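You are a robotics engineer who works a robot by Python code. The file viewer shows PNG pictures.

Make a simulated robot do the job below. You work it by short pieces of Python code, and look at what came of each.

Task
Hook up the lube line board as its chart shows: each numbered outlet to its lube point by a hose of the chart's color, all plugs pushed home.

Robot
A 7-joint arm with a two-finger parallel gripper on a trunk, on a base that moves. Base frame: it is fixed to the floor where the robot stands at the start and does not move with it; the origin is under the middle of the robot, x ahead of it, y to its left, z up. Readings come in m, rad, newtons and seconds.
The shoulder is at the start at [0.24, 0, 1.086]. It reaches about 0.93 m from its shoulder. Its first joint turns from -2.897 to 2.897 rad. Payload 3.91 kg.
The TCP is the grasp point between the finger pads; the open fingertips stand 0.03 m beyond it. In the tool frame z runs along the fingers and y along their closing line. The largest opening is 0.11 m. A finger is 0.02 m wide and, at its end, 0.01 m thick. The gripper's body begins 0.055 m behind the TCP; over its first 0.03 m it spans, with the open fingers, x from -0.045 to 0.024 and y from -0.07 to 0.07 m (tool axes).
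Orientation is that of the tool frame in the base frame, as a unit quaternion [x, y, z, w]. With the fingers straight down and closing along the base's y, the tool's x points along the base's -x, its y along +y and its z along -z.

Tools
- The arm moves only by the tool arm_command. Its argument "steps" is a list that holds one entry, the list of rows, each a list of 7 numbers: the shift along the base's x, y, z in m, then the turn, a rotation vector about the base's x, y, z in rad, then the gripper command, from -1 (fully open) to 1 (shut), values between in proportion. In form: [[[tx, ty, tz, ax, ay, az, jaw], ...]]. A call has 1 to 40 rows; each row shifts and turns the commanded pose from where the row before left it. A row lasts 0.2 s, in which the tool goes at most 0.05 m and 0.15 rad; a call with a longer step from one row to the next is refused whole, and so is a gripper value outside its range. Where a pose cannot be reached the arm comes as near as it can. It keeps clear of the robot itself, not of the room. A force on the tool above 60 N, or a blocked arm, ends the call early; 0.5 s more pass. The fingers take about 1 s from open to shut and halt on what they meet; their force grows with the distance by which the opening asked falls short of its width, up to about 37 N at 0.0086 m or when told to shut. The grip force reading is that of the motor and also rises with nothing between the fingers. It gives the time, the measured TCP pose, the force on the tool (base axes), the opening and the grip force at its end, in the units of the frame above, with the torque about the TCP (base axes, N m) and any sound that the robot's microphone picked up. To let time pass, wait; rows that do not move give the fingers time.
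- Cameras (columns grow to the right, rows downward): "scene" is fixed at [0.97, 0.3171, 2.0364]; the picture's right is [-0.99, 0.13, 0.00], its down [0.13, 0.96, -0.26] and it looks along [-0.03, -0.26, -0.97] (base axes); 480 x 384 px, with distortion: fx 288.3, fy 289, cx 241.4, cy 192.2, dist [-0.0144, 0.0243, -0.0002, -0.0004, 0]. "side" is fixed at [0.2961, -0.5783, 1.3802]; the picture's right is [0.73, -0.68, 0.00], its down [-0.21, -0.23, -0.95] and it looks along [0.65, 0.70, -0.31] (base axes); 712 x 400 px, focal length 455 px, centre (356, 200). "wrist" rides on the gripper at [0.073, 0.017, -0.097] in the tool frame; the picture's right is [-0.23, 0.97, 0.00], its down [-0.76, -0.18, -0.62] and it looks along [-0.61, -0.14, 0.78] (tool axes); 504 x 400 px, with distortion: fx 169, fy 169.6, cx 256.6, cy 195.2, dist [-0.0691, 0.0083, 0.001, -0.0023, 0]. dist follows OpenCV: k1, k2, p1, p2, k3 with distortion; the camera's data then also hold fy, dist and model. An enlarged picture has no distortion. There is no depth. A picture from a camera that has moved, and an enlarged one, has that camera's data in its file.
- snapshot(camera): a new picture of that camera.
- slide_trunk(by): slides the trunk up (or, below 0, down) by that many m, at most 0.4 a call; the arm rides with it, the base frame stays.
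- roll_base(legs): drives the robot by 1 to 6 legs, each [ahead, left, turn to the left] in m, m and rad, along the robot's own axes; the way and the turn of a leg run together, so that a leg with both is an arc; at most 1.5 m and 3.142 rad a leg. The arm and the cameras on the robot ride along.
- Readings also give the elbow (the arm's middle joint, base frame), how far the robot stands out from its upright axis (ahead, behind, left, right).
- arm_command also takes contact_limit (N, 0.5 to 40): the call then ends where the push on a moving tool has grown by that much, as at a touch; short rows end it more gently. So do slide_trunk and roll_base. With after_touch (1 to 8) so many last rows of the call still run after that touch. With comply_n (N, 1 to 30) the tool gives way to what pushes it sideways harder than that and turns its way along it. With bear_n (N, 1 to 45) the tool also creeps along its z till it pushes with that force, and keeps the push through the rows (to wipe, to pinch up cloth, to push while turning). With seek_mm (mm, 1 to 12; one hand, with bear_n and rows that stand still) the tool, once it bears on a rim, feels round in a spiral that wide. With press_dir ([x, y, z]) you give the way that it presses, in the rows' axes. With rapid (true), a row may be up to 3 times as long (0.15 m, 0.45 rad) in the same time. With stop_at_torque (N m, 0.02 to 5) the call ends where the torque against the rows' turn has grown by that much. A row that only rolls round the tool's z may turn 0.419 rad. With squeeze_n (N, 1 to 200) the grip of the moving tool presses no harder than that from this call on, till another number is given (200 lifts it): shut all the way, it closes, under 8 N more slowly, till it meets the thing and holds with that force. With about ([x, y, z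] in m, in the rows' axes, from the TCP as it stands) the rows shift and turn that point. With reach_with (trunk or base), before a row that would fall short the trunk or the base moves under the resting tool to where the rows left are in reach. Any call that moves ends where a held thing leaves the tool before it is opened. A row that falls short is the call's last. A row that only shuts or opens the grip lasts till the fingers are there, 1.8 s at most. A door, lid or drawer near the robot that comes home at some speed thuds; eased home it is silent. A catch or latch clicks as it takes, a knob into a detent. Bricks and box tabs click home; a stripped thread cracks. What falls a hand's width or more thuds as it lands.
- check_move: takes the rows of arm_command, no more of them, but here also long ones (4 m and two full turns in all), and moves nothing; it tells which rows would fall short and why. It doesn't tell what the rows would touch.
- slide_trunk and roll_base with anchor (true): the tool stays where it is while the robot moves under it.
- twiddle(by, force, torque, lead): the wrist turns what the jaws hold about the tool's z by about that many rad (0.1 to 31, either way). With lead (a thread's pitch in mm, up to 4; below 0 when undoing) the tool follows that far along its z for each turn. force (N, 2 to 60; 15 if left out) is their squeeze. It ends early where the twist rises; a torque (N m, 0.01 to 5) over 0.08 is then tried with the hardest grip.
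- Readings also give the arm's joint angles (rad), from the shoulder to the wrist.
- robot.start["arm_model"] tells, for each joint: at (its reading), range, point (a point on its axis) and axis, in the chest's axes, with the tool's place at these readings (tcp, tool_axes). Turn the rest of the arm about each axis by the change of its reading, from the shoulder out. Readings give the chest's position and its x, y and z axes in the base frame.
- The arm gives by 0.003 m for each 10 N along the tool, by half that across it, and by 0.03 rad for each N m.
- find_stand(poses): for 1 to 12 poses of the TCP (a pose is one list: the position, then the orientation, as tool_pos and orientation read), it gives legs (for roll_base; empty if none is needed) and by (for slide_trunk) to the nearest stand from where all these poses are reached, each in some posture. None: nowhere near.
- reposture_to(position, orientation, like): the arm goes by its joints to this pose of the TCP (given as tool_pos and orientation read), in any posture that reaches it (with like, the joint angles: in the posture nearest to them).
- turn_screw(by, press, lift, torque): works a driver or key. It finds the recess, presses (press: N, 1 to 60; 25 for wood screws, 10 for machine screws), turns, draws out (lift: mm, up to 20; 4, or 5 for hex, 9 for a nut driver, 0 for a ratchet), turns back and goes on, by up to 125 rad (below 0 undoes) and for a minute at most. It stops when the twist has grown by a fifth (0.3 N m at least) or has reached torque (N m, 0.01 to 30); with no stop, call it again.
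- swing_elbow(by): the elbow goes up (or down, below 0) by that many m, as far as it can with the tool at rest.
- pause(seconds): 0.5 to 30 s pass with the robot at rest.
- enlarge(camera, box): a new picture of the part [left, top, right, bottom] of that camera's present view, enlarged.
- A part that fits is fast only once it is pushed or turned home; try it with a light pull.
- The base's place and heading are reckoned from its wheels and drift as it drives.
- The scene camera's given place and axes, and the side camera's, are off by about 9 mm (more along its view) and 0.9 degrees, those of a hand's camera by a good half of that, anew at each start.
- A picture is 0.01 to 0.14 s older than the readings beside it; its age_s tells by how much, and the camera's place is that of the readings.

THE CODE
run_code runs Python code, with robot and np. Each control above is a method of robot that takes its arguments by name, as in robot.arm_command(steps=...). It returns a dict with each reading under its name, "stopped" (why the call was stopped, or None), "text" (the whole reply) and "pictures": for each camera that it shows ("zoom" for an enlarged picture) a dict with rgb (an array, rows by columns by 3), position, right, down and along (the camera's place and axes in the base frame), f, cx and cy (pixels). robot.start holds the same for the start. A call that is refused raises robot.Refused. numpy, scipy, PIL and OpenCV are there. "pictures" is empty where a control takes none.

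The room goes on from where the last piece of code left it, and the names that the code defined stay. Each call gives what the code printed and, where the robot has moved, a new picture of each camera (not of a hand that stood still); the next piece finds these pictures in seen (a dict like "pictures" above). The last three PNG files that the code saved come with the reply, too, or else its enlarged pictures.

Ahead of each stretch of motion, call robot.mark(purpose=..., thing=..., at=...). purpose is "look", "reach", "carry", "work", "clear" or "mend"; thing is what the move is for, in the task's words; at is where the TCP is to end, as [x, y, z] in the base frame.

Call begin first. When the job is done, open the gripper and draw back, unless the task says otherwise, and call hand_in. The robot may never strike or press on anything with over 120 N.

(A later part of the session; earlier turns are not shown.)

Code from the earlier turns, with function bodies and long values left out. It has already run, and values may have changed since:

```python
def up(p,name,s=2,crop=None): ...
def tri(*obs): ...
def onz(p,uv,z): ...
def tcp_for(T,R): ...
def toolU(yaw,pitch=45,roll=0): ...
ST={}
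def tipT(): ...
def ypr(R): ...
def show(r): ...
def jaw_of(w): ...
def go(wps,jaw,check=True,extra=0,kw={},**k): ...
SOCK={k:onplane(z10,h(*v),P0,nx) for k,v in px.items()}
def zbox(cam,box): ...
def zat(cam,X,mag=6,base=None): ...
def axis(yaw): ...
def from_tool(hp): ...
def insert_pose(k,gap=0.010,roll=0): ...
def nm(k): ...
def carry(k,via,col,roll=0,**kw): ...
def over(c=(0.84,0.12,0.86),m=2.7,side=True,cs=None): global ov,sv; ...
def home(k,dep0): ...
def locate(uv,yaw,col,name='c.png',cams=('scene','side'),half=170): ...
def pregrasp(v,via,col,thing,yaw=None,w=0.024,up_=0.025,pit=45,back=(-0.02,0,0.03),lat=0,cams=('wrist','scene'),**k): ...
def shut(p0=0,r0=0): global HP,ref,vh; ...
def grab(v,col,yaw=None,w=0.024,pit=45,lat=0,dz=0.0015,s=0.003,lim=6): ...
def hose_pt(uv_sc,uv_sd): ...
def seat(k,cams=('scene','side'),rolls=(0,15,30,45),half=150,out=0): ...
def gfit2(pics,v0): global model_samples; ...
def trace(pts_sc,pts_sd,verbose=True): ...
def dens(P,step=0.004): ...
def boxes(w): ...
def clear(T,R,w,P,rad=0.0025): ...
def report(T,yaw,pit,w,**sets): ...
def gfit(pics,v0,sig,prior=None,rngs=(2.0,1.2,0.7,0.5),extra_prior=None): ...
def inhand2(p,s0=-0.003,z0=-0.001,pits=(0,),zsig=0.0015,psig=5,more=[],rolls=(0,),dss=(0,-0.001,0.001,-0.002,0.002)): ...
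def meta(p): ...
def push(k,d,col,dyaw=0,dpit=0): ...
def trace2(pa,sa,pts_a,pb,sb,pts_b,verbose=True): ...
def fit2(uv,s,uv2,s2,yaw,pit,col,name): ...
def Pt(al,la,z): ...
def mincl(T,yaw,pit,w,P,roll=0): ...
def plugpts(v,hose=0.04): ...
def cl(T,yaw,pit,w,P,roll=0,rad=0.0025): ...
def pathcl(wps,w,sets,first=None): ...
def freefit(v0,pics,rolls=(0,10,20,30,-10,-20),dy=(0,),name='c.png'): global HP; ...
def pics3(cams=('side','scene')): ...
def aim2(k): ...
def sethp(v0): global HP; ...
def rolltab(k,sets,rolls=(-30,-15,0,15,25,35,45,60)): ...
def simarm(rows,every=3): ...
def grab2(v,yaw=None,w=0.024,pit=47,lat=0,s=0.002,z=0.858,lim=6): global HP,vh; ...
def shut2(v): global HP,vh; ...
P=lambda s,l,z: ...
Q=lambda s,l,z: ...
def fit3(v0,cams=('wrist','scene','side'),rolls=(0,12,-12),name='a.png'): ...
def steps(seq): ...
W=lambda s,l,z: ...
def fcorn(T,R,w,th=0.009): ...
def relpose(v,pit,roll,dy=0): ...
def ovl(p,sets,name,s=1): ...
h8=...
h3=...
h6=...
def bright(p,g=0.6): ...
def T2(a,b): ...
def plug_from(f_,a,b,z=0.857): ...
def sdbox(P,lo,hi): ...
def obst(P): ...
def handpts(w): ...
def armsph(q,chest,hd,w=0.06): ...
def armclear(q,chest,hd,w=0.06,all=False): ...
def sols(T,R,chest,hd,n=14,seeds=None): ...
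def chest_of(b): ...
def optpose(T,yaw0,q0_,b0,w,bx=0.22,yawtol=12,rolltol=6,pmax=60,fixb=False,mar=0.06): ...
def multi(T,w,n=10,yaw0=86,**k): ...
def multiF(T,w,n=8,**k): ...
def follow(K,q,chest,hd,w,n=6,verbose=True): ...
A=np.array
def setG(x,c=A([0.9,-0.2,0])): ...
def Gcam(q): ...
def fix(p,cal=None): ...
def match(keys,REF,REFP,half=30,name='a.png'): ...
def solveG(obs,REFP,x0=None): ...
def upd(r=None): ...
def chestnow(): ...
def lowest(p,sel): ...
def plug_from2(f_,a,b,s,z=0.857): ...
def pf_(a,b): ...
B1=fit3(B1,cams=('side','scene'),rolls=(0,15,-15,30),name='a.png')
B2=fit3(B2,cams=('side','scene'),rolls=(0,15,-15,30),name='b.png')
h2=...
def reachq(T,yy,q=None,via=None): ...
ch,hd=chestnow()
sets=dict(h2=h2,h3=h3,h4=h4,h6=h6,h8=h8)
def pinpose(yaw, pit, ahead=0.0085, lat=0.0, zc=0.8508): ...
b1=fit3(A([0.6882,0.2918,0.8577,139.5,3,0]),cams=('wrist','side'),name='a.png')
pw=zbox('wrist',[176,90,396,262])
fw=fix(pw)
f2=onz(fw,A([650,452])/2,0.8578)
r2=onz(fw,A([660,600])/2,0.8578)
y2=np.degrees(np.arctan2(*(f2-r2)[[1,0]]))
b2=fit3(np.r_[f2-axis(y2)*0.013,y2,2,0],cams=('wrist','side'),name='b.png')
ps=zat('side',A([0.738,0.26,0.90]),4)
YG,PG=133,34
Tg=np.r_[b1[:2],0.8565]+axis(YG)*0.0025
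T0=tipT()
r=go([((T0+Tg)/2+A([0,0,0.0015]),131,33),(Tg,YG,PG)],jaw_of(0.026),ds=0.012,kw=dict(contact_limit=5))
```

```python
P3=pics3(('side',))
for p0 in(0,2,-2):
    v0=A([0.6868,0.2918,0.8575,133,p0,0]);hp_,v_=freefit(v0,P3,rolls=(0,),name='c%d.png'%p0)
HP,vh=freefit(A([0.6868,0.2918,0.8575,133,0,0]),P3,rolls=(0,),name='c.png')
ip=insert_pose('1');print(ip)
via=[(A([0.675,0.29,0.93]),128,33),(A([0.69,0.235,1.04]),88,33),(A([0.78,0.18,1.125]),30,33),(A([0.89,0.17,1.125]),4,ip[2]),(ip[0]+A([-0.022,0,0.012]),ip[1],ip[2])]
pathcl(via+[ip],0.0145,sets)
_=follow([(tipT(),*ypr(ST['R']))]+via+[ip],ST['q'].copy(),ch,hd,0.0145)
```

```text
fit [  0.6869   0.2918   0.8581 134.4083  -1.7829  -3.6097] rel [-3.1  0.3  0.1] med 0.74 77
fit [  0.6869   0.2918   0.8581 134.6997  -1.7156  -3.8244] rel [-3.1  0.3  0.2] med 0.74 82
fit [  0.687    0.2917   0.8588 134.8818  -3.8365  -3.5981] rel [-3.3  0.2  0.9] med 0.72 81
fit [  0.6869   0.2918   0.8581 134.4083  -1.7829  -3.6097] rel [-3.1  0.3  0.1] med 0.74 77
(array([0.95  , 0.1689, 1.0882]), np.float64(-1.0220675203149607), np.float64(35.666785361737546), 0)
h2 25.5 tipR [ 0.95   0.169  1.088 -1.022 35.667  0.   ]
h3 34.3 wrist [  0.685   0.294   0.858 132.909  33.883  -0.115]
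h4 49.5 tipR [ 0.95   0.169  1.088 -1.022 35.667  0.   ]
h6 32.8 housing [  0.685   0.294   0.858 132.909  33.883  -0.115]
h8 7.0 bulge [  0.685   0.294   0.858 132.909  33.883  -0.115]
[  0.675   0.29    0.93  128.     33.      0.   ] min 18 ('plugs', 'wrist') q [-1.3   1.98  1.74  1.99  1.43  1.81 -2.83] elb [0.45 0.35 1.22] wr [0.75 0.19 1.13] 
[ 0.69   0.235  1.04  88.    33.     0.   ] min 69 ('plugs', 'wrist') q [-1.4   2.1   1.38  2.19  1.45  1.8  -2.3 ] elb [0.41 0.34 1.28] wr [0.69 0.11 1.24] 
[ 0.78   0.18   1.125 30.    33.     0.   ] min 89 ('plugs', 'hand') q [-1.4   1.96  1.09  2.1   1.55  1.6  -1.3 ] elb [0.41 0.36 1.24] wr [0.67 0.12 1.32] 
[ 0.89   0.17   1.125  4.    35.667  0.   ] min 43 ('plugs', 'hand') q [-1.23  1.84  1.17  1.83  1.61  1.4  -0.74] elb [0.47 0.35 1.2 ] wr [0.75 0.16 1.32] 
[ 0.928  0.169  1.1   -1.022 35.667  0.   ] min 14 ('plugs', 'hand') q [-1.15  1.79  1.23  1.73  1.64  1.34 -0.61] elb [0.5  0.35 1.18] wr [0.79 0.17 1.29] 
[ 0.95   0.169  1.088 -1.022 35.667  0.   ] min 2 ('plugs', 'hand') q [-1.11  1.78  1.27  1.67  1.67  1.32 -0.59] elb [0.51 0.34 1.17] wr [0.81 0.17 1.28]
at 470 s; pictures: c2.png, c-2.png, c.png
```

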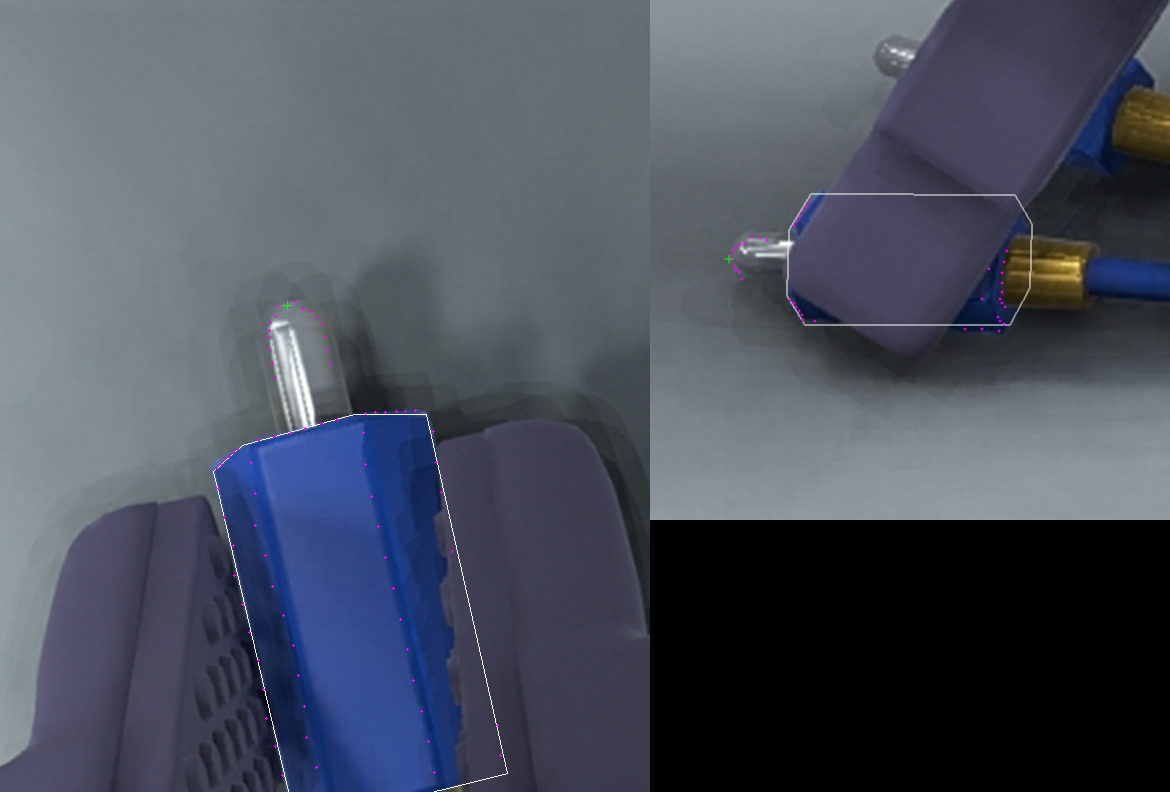

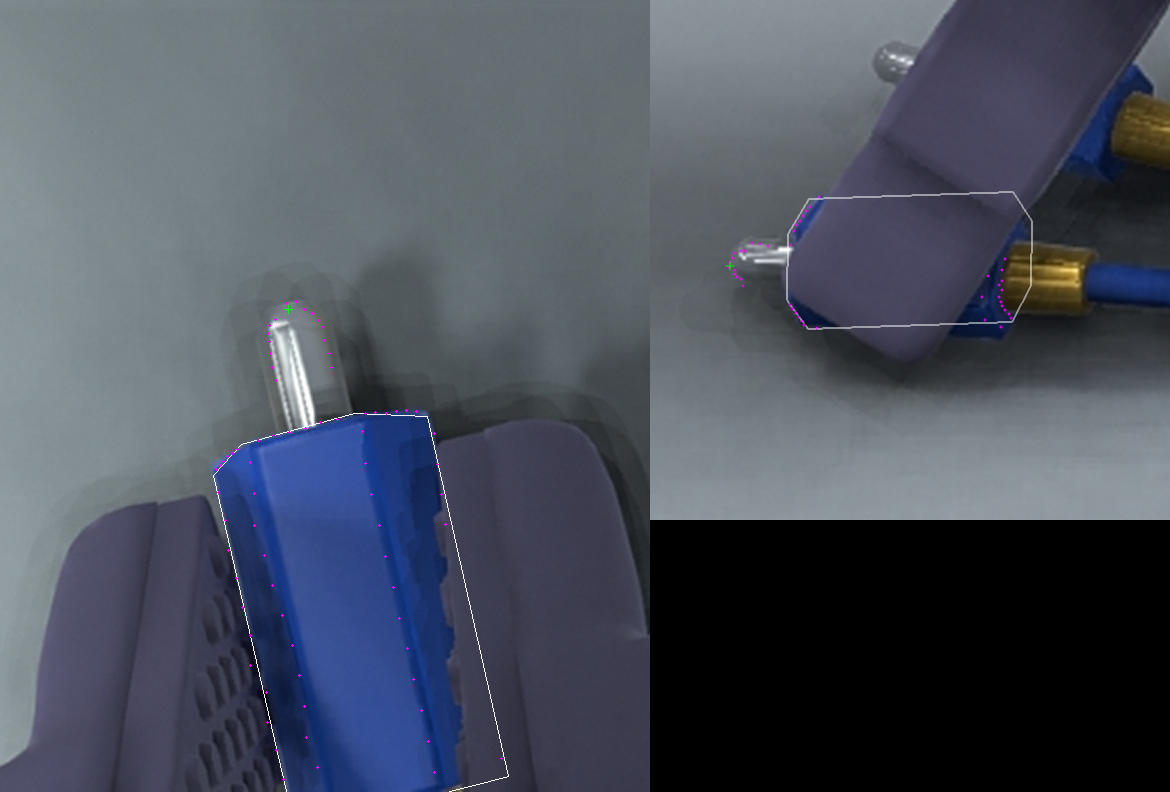

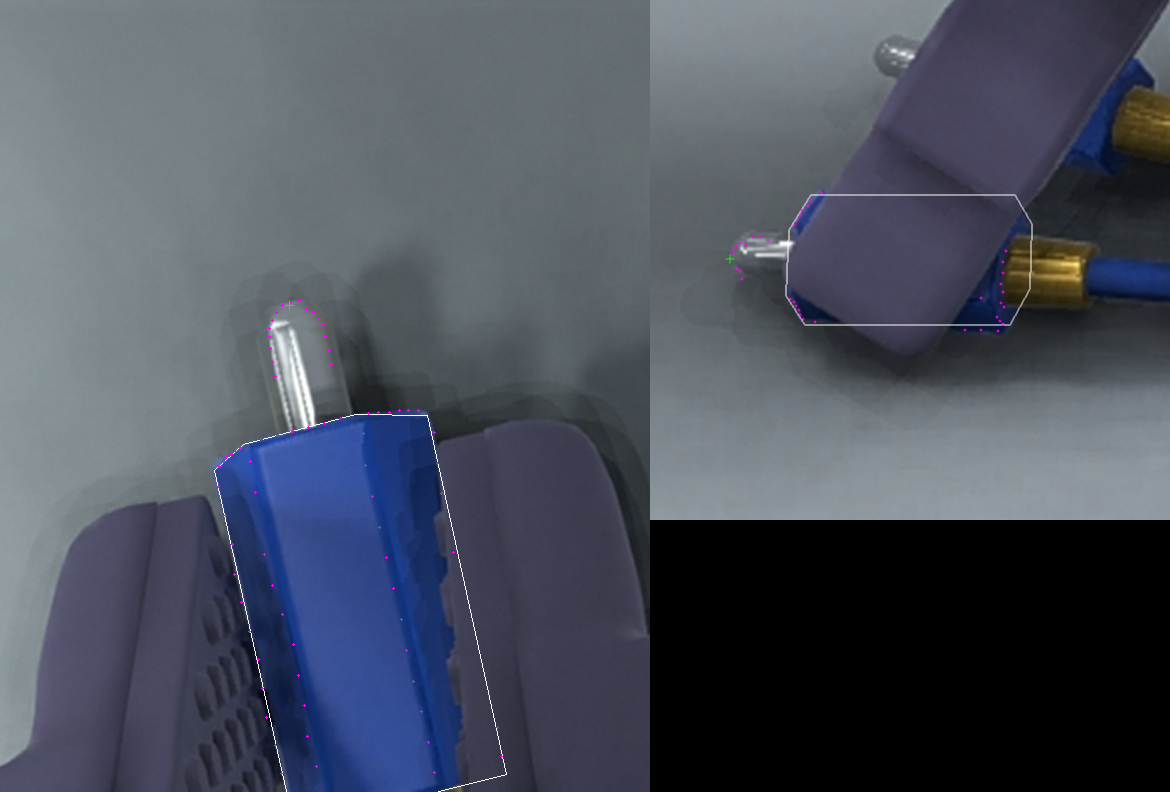

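```python
sethp(A([0.6869,0.2917,0.8578,134.0,2.2,-3.6]))
ip=insert_pose('1');print(ip)
via=[(A([0.675,0.29,0.93]),128,33),(A([0.69,0.235,1.03]),88,33),(A([0.78,0.18,1.115]),30,32),(A([0.885,0.17,1.118]),3,ip[2]),(ip[0]+A([-0.022,0,0.010]),ip[1],ip[2])]
pathcl(via+[ip],0.0145,sets)
d=carry('1',via,'blue')
```

```text
(array([0.9502, 0.1689, 1.0882]), np.float64(-0.6156135545672734), np.float64(31.68290040166043), 0)
h2 25.4 tipR [ 0.95   0.169  1.088 -0.616 31.683  0.   ]
h3 34.3 wrist [  0.685   0.294   0.858 132.909  33.883  -0.115]
h4 49.9 tipR [ 0.95   0.169  1.088 -0.616 31.683  0.   ]
h6 32.8 housing [  0.685   0.294   0.858 132.909  33.883  -0.115]
h8 7.0 bulge [  0.685   0.294   0.858 132.909  33.883  -0.115]
t 475.8 stop None | T [0.9532 0.1703 1.0885] ypr [-0.5 31.8 -0. ] F [0.7, 0.4, -0.2] M [0.0, -0.02, 0.0] w 0.0145 gf 37.1
   q [-1.052, 1.773, 1.251, 1.588, 1.648, 1.407, -0.552] elbow [0.5267, 0.3328, 1.1719] chest [0.2298, 0.0377, 1.0886] []
hole not found
hole-tip mm [ 6.9 -1.4 -0.3] by map [ 6.9 -1.4 -0.3] plug ypr [ 0.6  0.2 -3.5]
at 476 s; pictures: scene, wrist, side, aim.png
```

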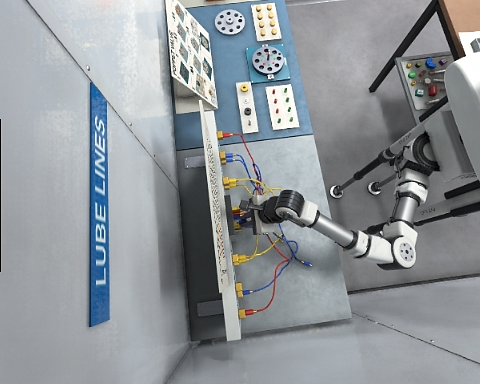

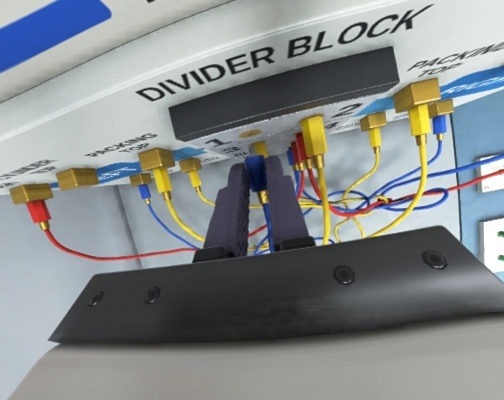

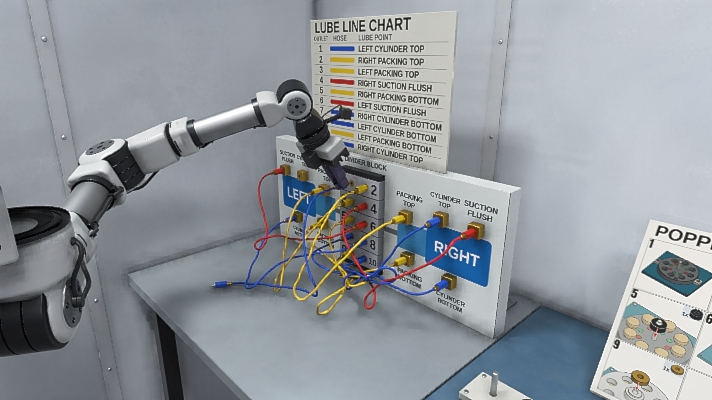

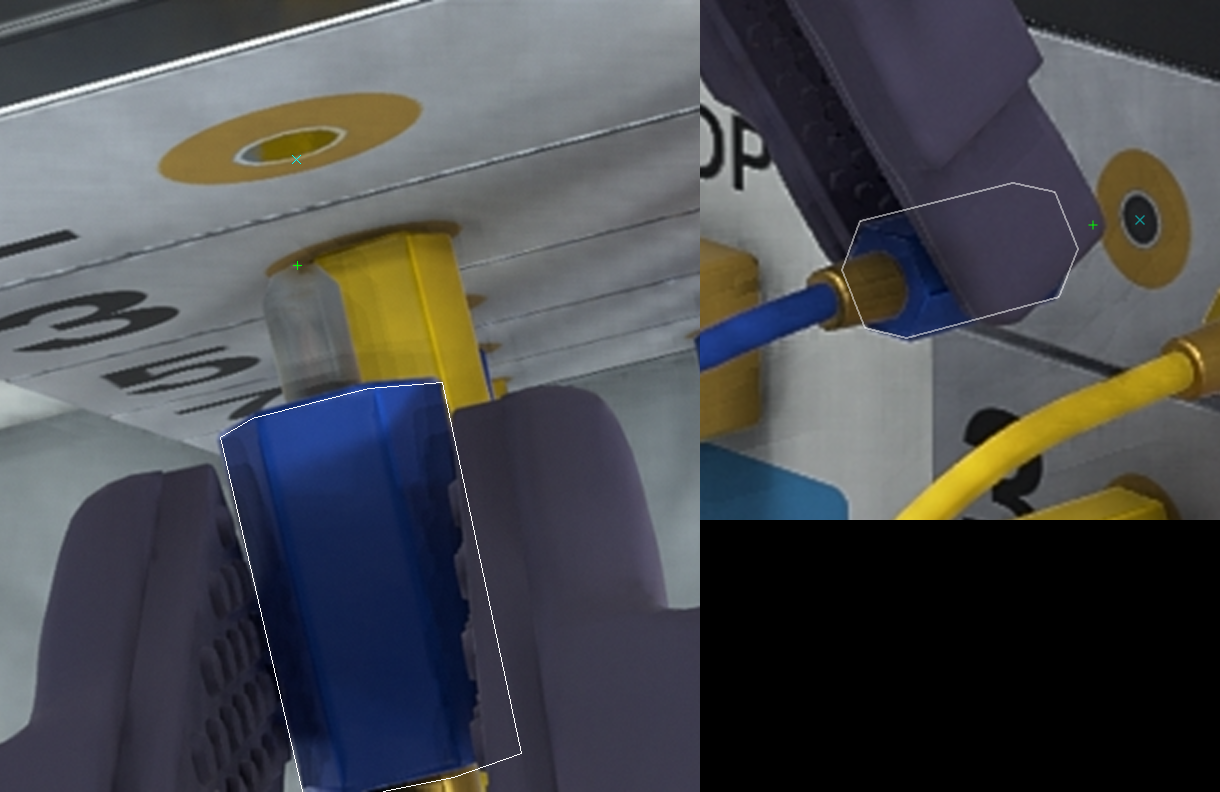

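```python
HP_,vh_=freefit(from_tool(HP),pics3(),rolls=(from_tool(HP)[5],));print(from_tool(HP).round(4))
ok=push('1',A([0.0076,-0.0009,-0.0002]),'blue');print(ok)
```

```text
fit [0.9503 0.1705 1.0899 0.929  4.6002 1.0675] rel [-2.9  0.2  1.4] med 0.78 104
[ 0.95    0.1706  1.0885  0.6286  0.1677 -3.4772]
t 477.1 stop None | T [0.9634 0.1677 1.0883] ypr [-0.5 31.5 -0.1] F [-4.4, -1.4, -0.1] M [0.01, 0.13, -0.01] w 0.0145 gf 37.0
   q [-1.019, 1.777, 1.262, 1.539, 1.646, 1.407, -0.534] elbow [0.5353, 0.324, 1.1723] chest [0.2295, 0.0376, 1.0886] []
   depth 2.6
t 478.2 stop None | T [0.9704 0.1696 1.0873] ypr [-0.4 30.5 -0.1] F [-22.5, -0.2, -3.6] M [0.01, 0.58, -0.03] w 0.0145 gf 37.2
   q [-0.99, 1.782, 1.271, 1.489, 1.637, 1.419, -0.511] elbow [0.5429, 0.3152, 1.1735] chest [0.2286, 0.0372, 1.0893] [('heard', 'snap')]
   >> heard: snap
   depth 9.6 snap True
t 479.1 stop None | T [0.9696 0.169  1.087 ] ypr [-0.3 32.  -0.1] F [3.1, 1.3, 1.8] M [0.02, -0.09, 0.01] w 0.0145 gf 37.4
   q [-1.007, 1.761, 1.255, 1.525, 1.67, 1.407, -0.529] elbow [0.5431, 0.3222, 1.1678] chest [0.2287, 0.0369, 1.0901] []
   pull 3.1 depth 8.8
True
at 479 s; pictures: scene, wrist, side, c.png, in.png
```

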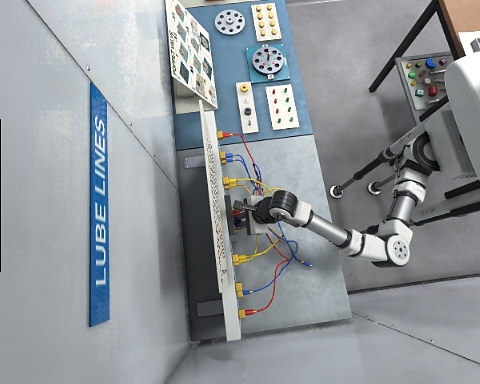

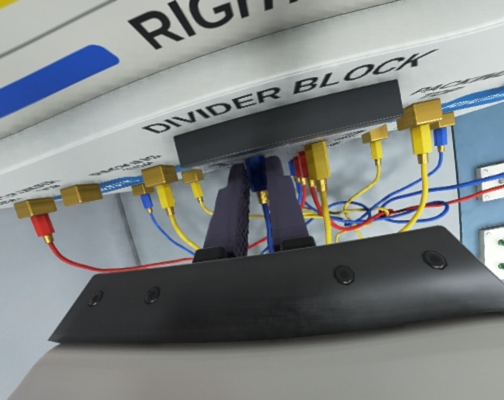

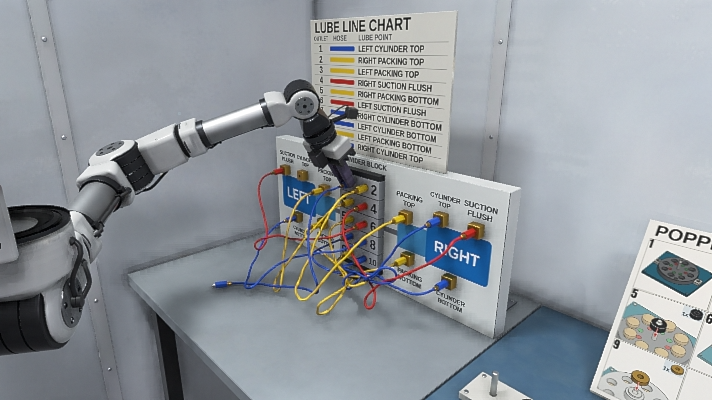

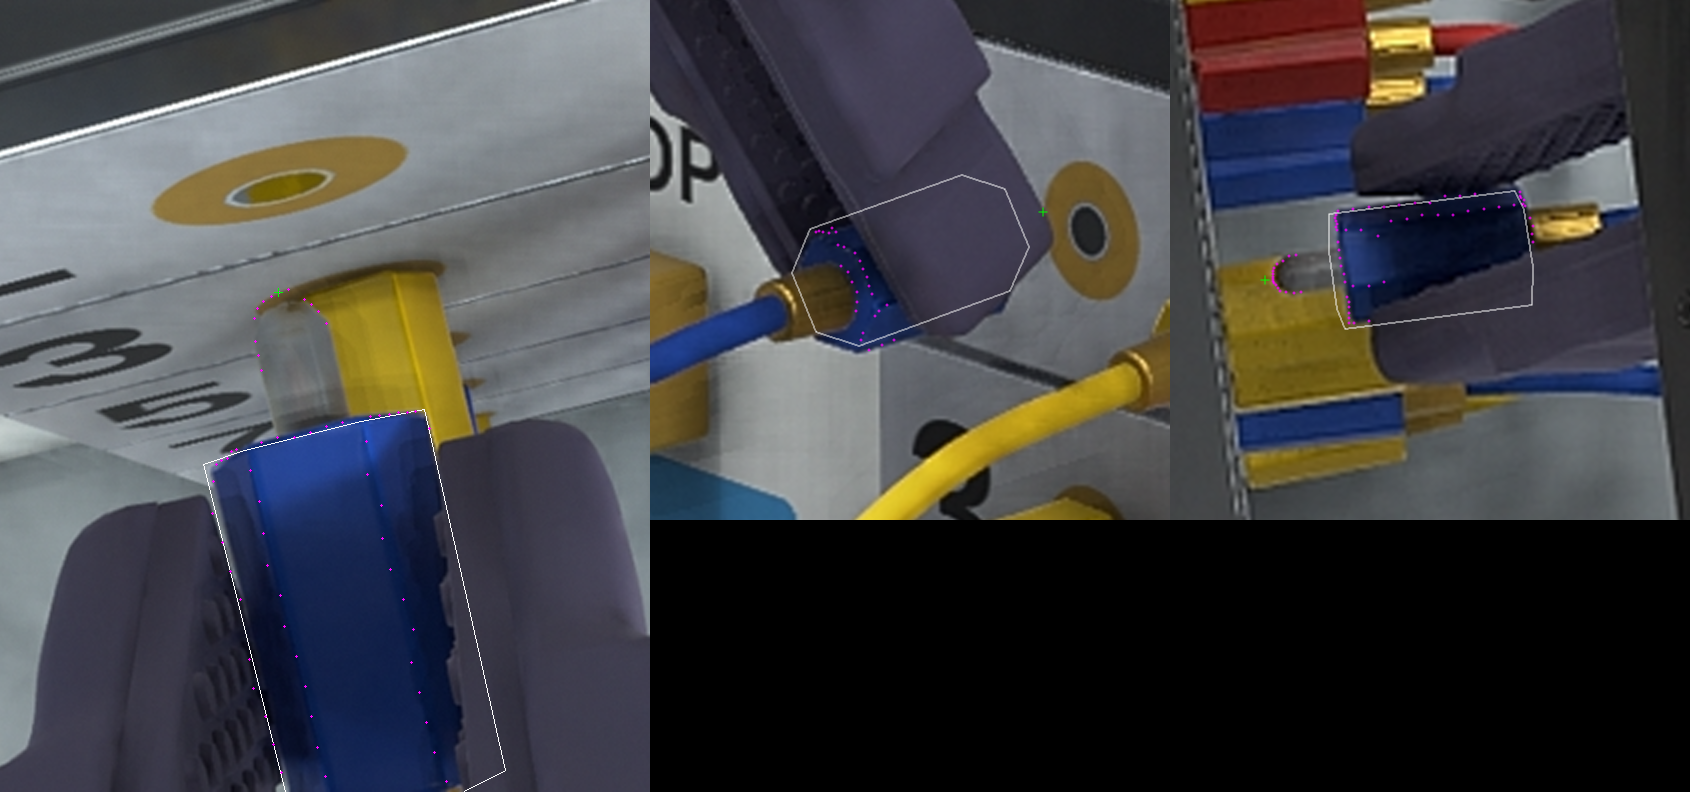

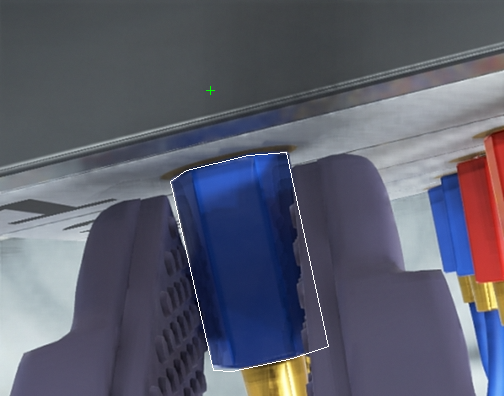

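```python
b2=fit3(B2,cams=('scene','side'),name='a.png')
pS=zat('side',A([0.80,0.22,0.95]),3);pC=zat('scene',A([0.80,0.24,0.9]),4)
up(pS,'b.png',2);up(pC,'c.png',2.5)
```

```text
fit [  0.7187   0.3197   0.8588 122.5971   8.5912  -4.7705] rel [-251.7  149.3 -228.2] 0.53 112
at 479 s; pictures: a.png, b.png, c.png
```

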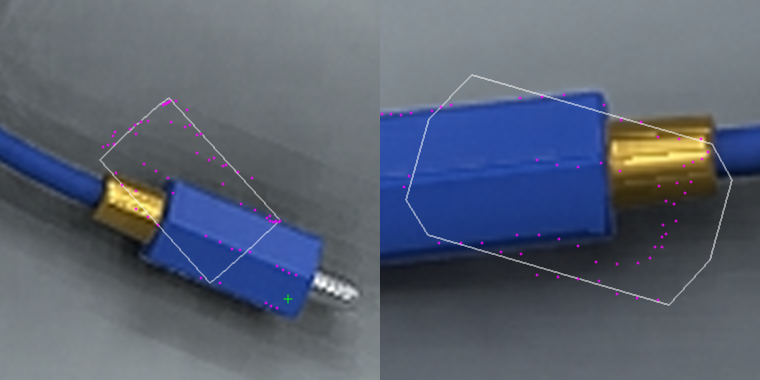

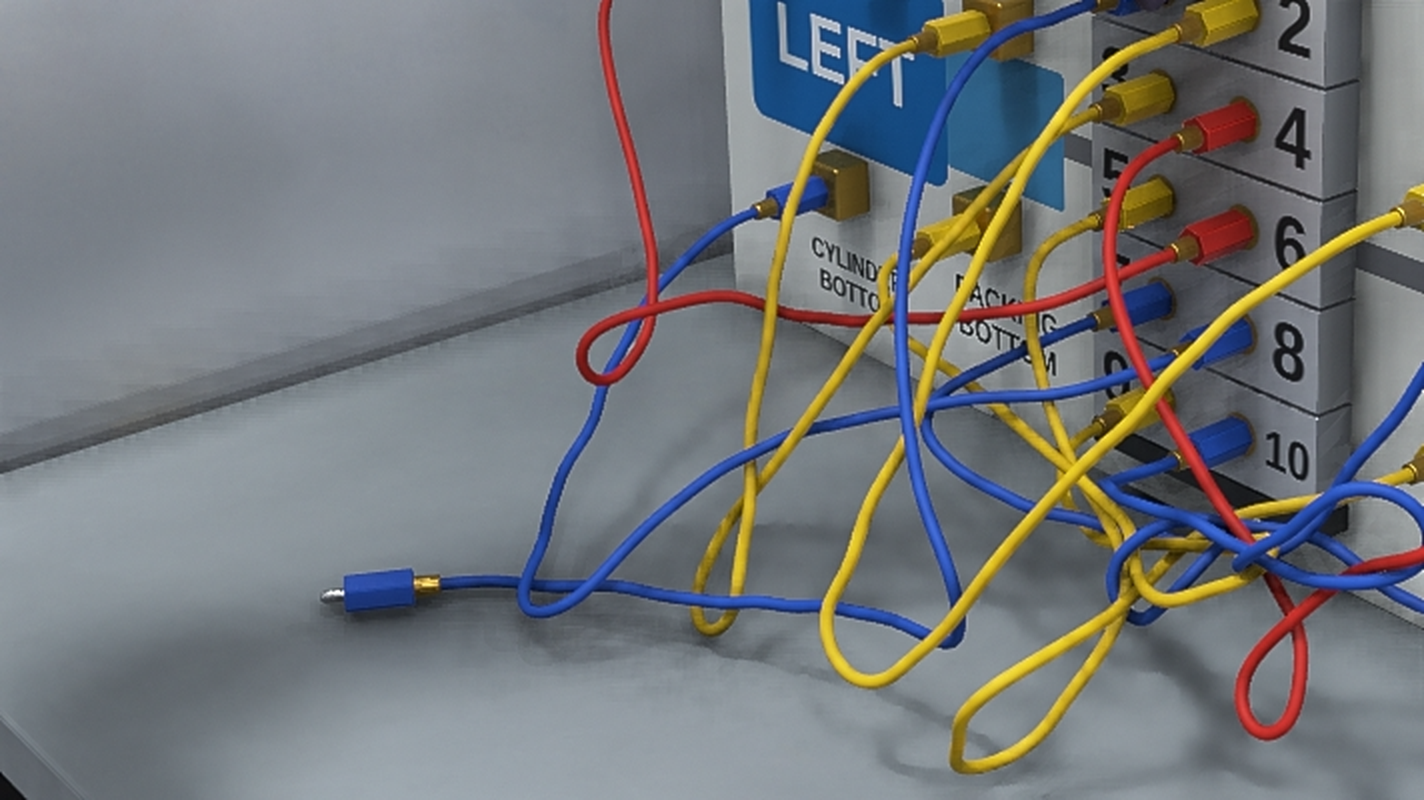

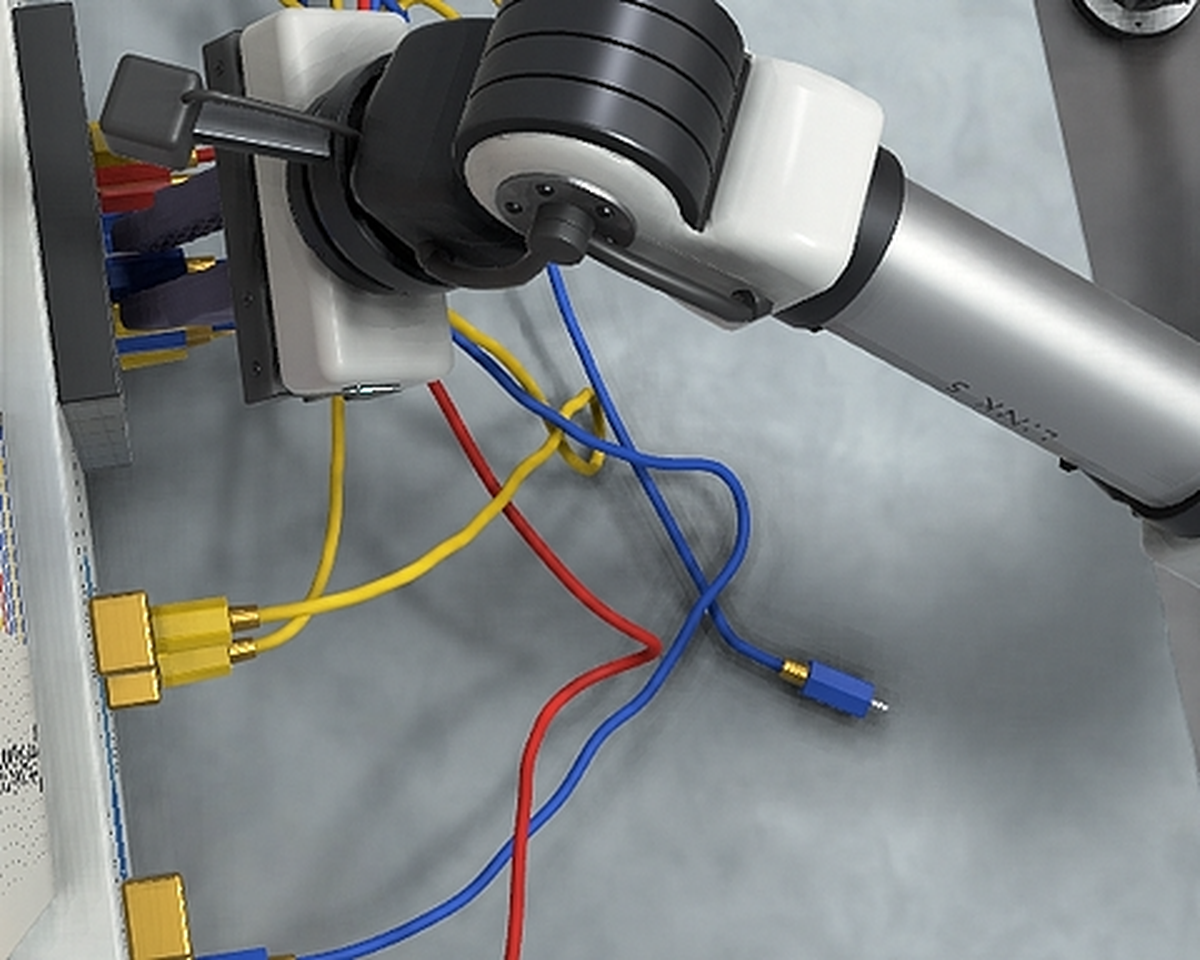

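```python
fc=fix(pC);f2=onz(fc,A([872,702])/2.5,0.858);r2=onz(fc,A([808,676])/2.5,0.858);y2=np.degrees(np.arctan2(*(f2-r2)[[1,0]]));print(f2,r2,y2)
b2=fit3(np.r_[(f2+r2)/2,y2,0,0],cams=('scene','side'),name='a.png')
ovl(pS,[(h8,(255,0,255)),(h6,(0,255,0)),(h3,(0,255,255))],'b.png',2);ovl(pC,[(h8,(255,0,255)),(h6,(0,255,0)),(h3,(0,255,255))],'c.png',2.5)
```

```text
[0.7001 0.3368 0.858 ] [0.7235 0.3239 0.858 ] 151.03113056931852
fit [  0.7138   0.3298   0.8582 149.1675   1.3716 -31.3268] rel [-256.7  159.4 -228.7] 0.48 193
at 479 s; pictures: a.png, b.png, c.png
```

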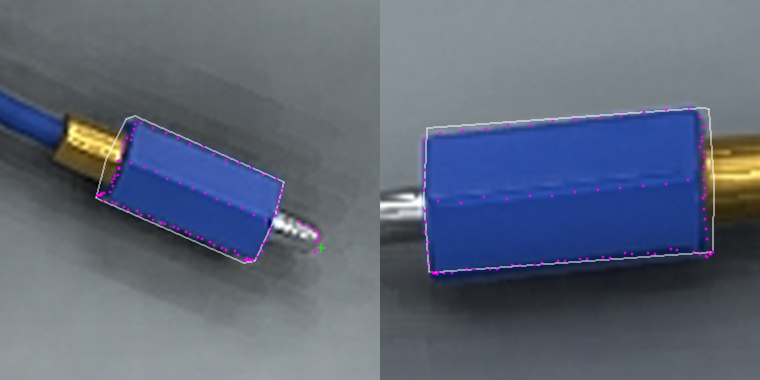

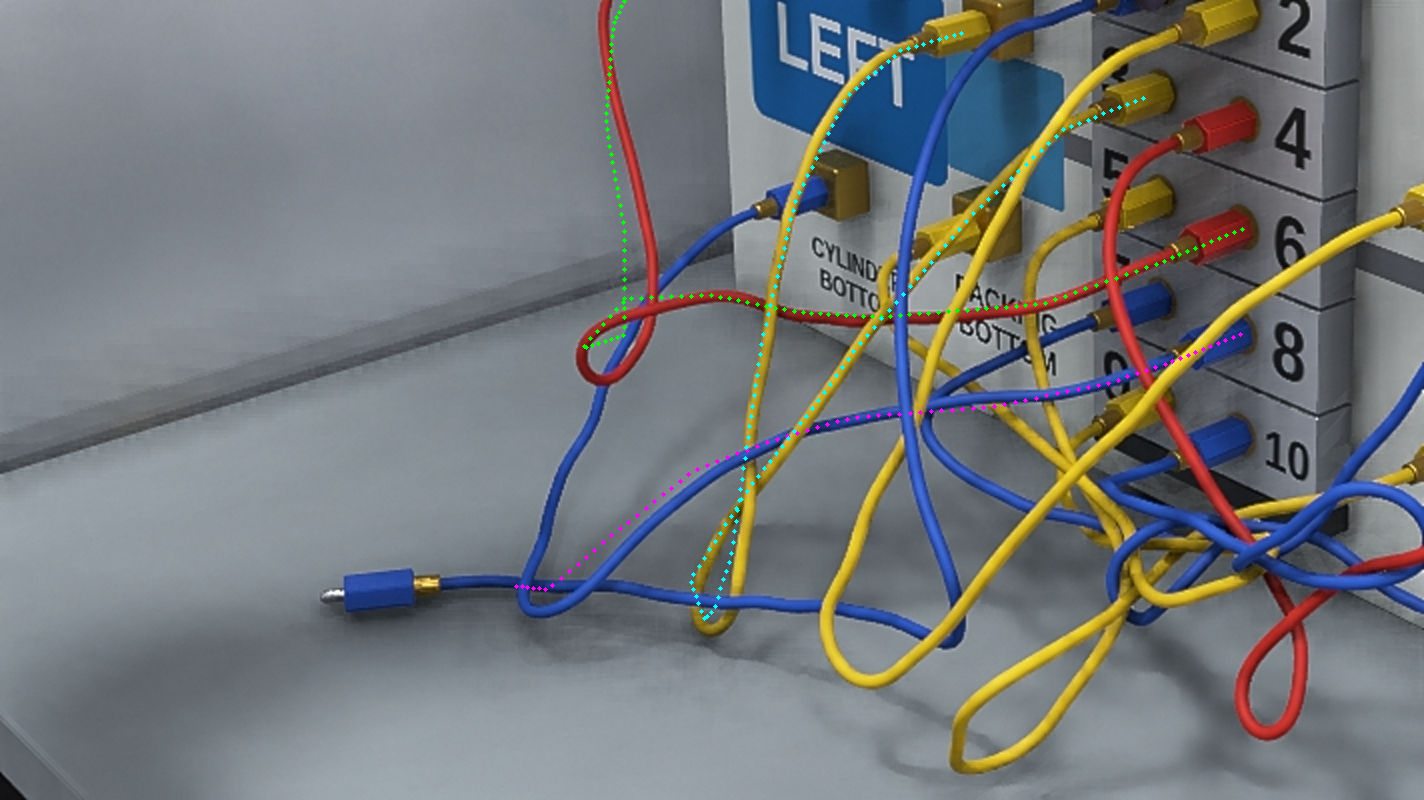

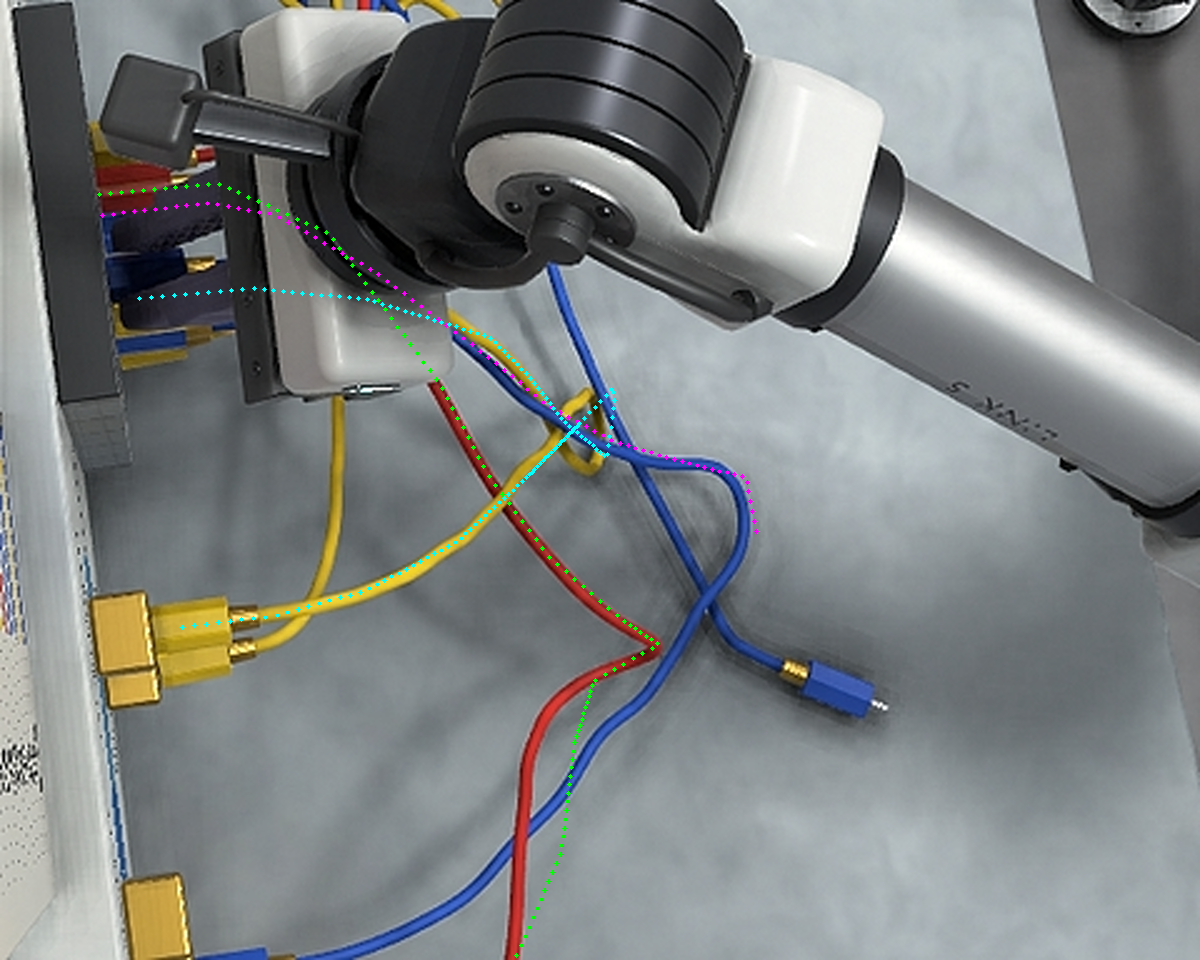

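```python
B2[:]=b2
t8=trace2(pC,2.5,[(640,458),(700,463),(738,490),(744,530),(725,580),(700,615),(670,665),(640,705),(600,740),(560,795),(520,840),(460,900),(380,940)],pS,2,[(750,452),(700,482),(640,535),(590,585),(565,607),(540,612),(525,600),(540,550),(560,475),(597,405),(625,345),(660,285),(700,245),(755,210)])
print()
t6a=trace2(pS,2,[(750,300),(700,297),(640,305),(600,325),(580,355)],pC,2.5,[(440,385),(500,495),(550,560),(600,610),(657,648)])
t6b=trace2(pS,2,[(600,382),(635,360),(655,310),(650,230),(630,130),(607,30)],pC,2.5,[(657,652),(600,675),(550,715),(527,770),(518,900),(512,958)])
```

```text
(640, 458) [0.783 0.234 0.902] [0.0002, 0.0002]
   (700, 463) [0.757 0.238 0.884] [0.0001, 0.0001]
   (738, 490) [0.75  0.252 0.917] [0.0001, 0.0001]
   (744, 530) [0.741 0.265 0.87 ] [0.0, 0.0]
   (725, 580) [0.75  0.283 0.859] [0.0003, 0.0003]
   (700, 615) [0.76  0.295 0.847] [0.0, 0.0]
   (670, 665) [0.773 0.313 0.833] [0.0, 0.0]
   (640, 705) [0.796 0.326 0.885] [0.0, 0.0]
   (600, 740) [0.804 0.339 0.817] [0.0001, 0.0001]
   (560, 795) [0.833 0.355 0.898] [0.0001, 0.0001]
   (520, 840) [0.852 0.369 0.907] [0.0, 0.0]
   (460, 900) [0.868 0.394 0.802] [0.0002, 0.0002]
   (380, 940) [0.91  0.396 0.932] [0.0002, 0.0002]

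   (750, 300) [0.842 0.255 0.968] [0.0001, 0.0001]
   (700, 297) [0.831 0.274 0.966] [0.0001, 0.0001]
   (640, 305) [0.815 0.292 0.962] [0.0, 0.0]
   (600, 325) [0.802 0.302 0.953] [0.0, 0.0]
   (580, 355) [0.795 0.307 0.941] [0.0001, 0.0001]
   (600, 382) [0.806 0.311 0.925] [0.0, 0.0]
   (635, 360) [0.847 0.353 0.908] [0.0, 0.0]
   (655, 310) [0.839 0.325 0.942] [0.0016, 0.0016]
   (650, 230) [0.841 0.324 0.977] [0.0001, 0.0001]
   (630, 130) [0.828 0.313 1.026] [0.0001, 0.0001]
   (607, 30) [0.818 0.309 1.07 ] [0.0, 0.0]
at 479 s; pictures: none, as the robot has not moved
```

```python
def cands(pa,sa,pts_a,pb,sb,pts_b,th=0.0012):
    S=np.array(pts_b,float)/sb;t=np.linspace(0,len(S)-1,300);Sd=np.c_[np.interp(t,range(len(S)),S[:,0]),np.interp(t,range(len(S)),S[:,1])]
    fa,fb=fix(pa),fix(pb)
    for u in pts_a:
        c=[tri((fa,np.array(u)/sa),(fb,s)) for s in Sd];e=A([x[1][0] for x in c])
        idx=[i for i in range(len(e)) if e[i]<0.004 and e[i]<=e[max(0,i-8):i+9].min()]
        out=[];last=-99
        for i in idx:
            if i-last>8: out.append((tuple(c[i][0].round(3)),e[i]));last=i
        print(u,[(list(map(float,a)),float(b)) for a,b in out])
cands(pS,2,[(640,535),(590,585),(565,607),(540,612),(525,600),(540,550),(560,475),(597,405),(625,345),(660,285),(700,245),(755,210)],pC,2.5,[(640,458),(700,463),(738,490),(744,530),(725,580),(700,615),(670,665),(640,705),(600,740),(560,795),(520,840),(460,900),(380,940),(300,958)])
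print()
cands(pS,2,[(600,382),(635,360),(655,310),(650,230),(630,130),(607,30)],pC,2.5,[(657,652),(600,675),(550,715),(527,770),(518,900),(512,958)])
print(SOCK['LCB'],SOCK['LS'],SOCK['LCT'])
```

```text
(640, 535) [([0.775, 0.235, 0.897], 0.0001), ([0.869, 0.395, 0.801], 0.0002)]
(590, 585) [([0.755, 0.239, 0.881], 0.0), ([0.821, 0.358, 0.809], 0.0)]
(565, 607) [([0.747, 0.245, 0.873], 0.0001), ([0.795, 0.333, 0.818], 0.0001)]
(540, 612) [([0.741, 0.253, 0.869], 0.0001), ([0.772, 0.312, 0.833], 0.0)]
(525, 600) [([0.741, 0.265, 0.87], 0.0), ([0.752, 0.285, 0.857], 0.0)]
(540, 550) [([0.746, 0.259, 0.892], 0.0), ([0.768, 0.301, 0.867], 0.0)]
(560, 475) [([0.752, 0.252, 0.923], 0.0001), ([0.791, 0.322, 0.884], 0.0)]
(597, 405) [([0.766, 0.245, 0.95], 0.0), ([0.824, 0.347, 0.897], 0.0)]
(625, 345) [([0.778, 0.243, 0.971], 0.0), ([0.853, 0.37, 0.908], 0.0)]
(660, 285) [([0.794, 0.242, 0.991], 0.0), ([0.883, 0.388, 0.922], 0.0001)]
(700, 245) [([0.909, 0.396, 0.931], 0.0002)]
(755, 210) [([0.94, 0.398, 0.939], 0.0002)]

(600, 382) [([0.806, 0.311, 0.925], 0.0), ([0.854, 0.394, 0.882], 0.0)]
(635, 360) [([0.829, 0.321, 0.924], 0.0), ([0.835, 0.329, 0.92], 0.0018), ([0.837, 0.332, 0.918], 0.0017), ([0.839, 0.335, 0.917], 0.0017), ([0.841, 0.339, 0.914], 0.0016), ([0.843, 0.342, 0.913], 0.0016), ([0.847, 0.354, 0.908], 0.0)]
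(655, 310) [([0.839, 0.324, 0.942], 0.0016), ([0.841, 0.327, 0.941], 0.0016), ([0.842, 0.33, 0.94], 0.0017), ([0.844, 0.333, 0.938], 0.0017), ([0.846, 0.335, 0.937], 0.0018), ([0.849, 0.341, 0.935], 0.0019)]
(650, 230) [([0.841, 0.324, 0.977], 0.0), ([0.843, 0.328, 0.976], 0.0003), ([0.846, 0.332, 0.974], 0.0002), ([0.847, 0.335, 0.972], 0.0002), ([0.849, 0.338, 0.971], 0.0001), ([0.851, 0.341, 0.97], 0.0001), ([0.852, 0.343, 0.969], 0.0)]
(630, 130) [([0.828, 0.313, 1.026], 0.0), ([0.863, 0.372, 1.003], 0.0)]
(607, 30) [([0.818, 0.309, 1.07], 0.0), ([0.873, 0.4, 1.038], 0.0013)]
[0.9775 0.4008 0.9392] [0.9771 0.4513 1.065 ] [0.9779 0.3713 1.065 ]
at 479 s; pictures: none, as the robot has not moved
```

```python
h8o=h8.copy();h6o=h6.copy()
h8=np.vstack([h8o[h8o[:,0]>0.79],dens([(0.79,0.232,0.906),(0.775,0.235,0.897),(0.755,0.239,0.881),(0.747,0.245,0.873),(0.741,0.253,0.869),(0.741,0.265,0.87),(0.750,0.283,0.866),(0.768,0.301,0.869),(0.791,0.322,0.884),(0.824,0.347,0.897),(0.853,0.37,0.908),(0.883,0.388,0.922),(0.909,0.396,0.931),(0.94,0.398,0.939)])])
h6=np.vstack([h6o[h6o[:,1]<0.255],dens([(0.842,0.255,0.968),(0.831,0.274,0.966),(0.815,0.292,0.962),(0.802,0.302,0.953),(0.795,0.307,0.941),(0.806,0.311,0.925),(0.829,0.321,0.924),(0.842,0.33,0.94),(0.851,0.341,0.97),(0.863,0.372,1.003),(0.873,0.4,1.038),(0.90,0.435,1.06),(0.94,0.451,1.065)])])
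sets=dict(h2=h2,h3=h3,h6=h6,h8=h8)
ch,hd=chestnow()
for yaw in(115,125,135,142):
  for pit in(30,35,40):
   for ro in(0,):
    Tg=np.r_[B2[:2],0.857]+axis(yaw)*0.002
    q,e=reachq(Tg,(yaw,pit,ro))
    print(yaw,pit,ro,'q7',q[6].round(2),round(e,4),[(n,round(cl(Tg,yaw,pit,0.03,P,ro)[0]*1e3),cl(Tg,yaw,pit,0.03,P,ro)[1]) for n,P in sets.items() if n!='h2'],'plug',round(cl(Tg,yaw,pit,0.03,plugpts(B2,0),ro,rad=0)[0]*1e3,1))
```

```text
115 30 0 q7 -2.55 0.0001 [('h3', 37, 'wrist'), ('h6', 8, 'housing'), ('h8', 25, 'finR')] plug 1.9
115 35 0 q7 -2.59 0.0001 [('h3', 28, 'wrist'), ('h6', 8, 'housing'), ('h8', 22, 'bulge')] plug 1.8
115 40 0 q7 -2.62 0.0001 [('h3', 20, 'wrist'), ('h6', 8, 'housing'), ('h8', 13, 'bulge')] plug 1.3
125 30 0 q7 -2.68 0.0001 [('h3', 31, 'wrist'), ('h6', -2, 'housing'), ('h8', 27, 'finR')] plug 3.3
125 35 0 q7 -2.71 0.0001 [('h3', 18, 'wrist'), ('h6', -2, 'housing'), ('h8', 22, 'bulge')] plug 3.3
125 40 0 q7 -2.73 0.0001 [('h3', 6, 'wrist'), ('h6', -2, 'housing'), ('h8', 13, 'bulge')] plug 3.3
135 30 0 q7 -2.8 0.0001 [('h3', 28, 'wrist'), ('h6', -3, 'housing'), ('h8', 28, 'bulge')] plug 5.0
135 35 0 q7 -2.82 0.0001 [('h3', 12, 'wrist'), ('h6', -13, 'housing'), ('h8', 21, 'bulge')] plug 5.1
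135 40 0 q7 -2.83 0.0001 [('h3', -2, 'wrist'), ('h6', -14, 'housing'), ('h8', 12, 'bulge')] plug 5.2
142 30 0 q7 -2.89 0.0001 [('h3', 28, 'wrist'), ('h6', -5, 'wrist'), ('h8', 28, 'housing')] plug 6.6
142 35 0 q7 -2.9 0.0001 [('h3', 9, 'wrist'), ('h6', -13, 'wrist'), ('h8', 22, 'housing')] plug 6.6
142 40 0 q7 -2.9 0.0001 [('h3', -7, 'wrist'), ('h6', -19, 'housing'), ('h8', 14, 'bulge')] plug 6.6
at 479 s; pictures: none, as the robot has not moved
```

```python
for yaw in(120,125,130):
  for ro in(-6,-10):
    pit=35;Tg=np.r_[B2[:2],0.858]+axis(yaw)*0.002
    q,e=reachq(Tg,(yaw,pit,ro))
    print(yaw,pit,ro,'q',q.round(2),round(e,4),[(n,round(cl(Tg,yaw,pit,0.03,P,ro)[0]*1e3)) for n,P in sets.items() if n!='h2'],'plug',round(cl(Tg,yaw,pit,0.03,plugpts(B2,0),ro,rad=0)[0]*1e3,1),'low',fcorn(Tg,toolU(yaw,pit,ro),0.03)[:,2].min().round(4))
t1=trace2(pS,2,[(440,582),(520,583),(620,587),(730,603),(830,607)],pC,2.5,[(785,668),(740,650),(705,600),(650,480),(600,385),(552,268)])
```

```text
120 35 -6 q [-1.28  1.74  1.8   1.93  1.83  1.82 -2.73] 0.0001 [('h3', 32), ('h6', 12), ('h8', 23)] plug 2.3 low 0.8498
120 35 -10 q [-1.3   1.74  1.8   1.98  1.88  1.8  -2.79] 0.0001 [('h3', 37), ('h6', 17), ('h8', 22)] plug 2.1 low 0.8482
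125 35 -6 q [-1.26  1.75  1.81  1.89  1.78  1.83 -2.79] 0.0001 [('h3', 27), ('h6', 6), ('h8', 21)] plug 3.0 low 0.8498
125 35 -10 q [-1.27  1.75  1.81  1.94  1.84  1.82 -2.85] 0.0001 [('h3', 32), ('h6', 12), ('h8', 21)] plug 2.9 low 0.8482
130 35 -6 q [-1.24  1.75  1.82  1.85  1.74  1.84 -2.85] 0.0001 [('h3', 23), ('h6', 0), ('h8', 19)] plug 3.9 low 0.8498
130 35 -10 q [-1.25  1.75  1.82  1.89  1.79  1.83 -2.91] 0.0001 [('h3', 28), ('h6', 6), ('h8', 18)] plug 3.7 low 0.8482
   (440, 582) [0.734 0.319 0.858] [0.0, 0.0]
   (520, 583) [0.756 0.296 0.859] [0.0001, 0.0001]
   (620, 587) [0.773 0.249 0.87 ] [0.0003, 0.0003]
   (730, 603) [0.791 0.2   0.876] [0.0002, 0.0002]
   (830, 607) [0.804 0.154 0.889] [0.0001, 0.0001]
at 479 s; pictures: none, as the robot has not moved
```

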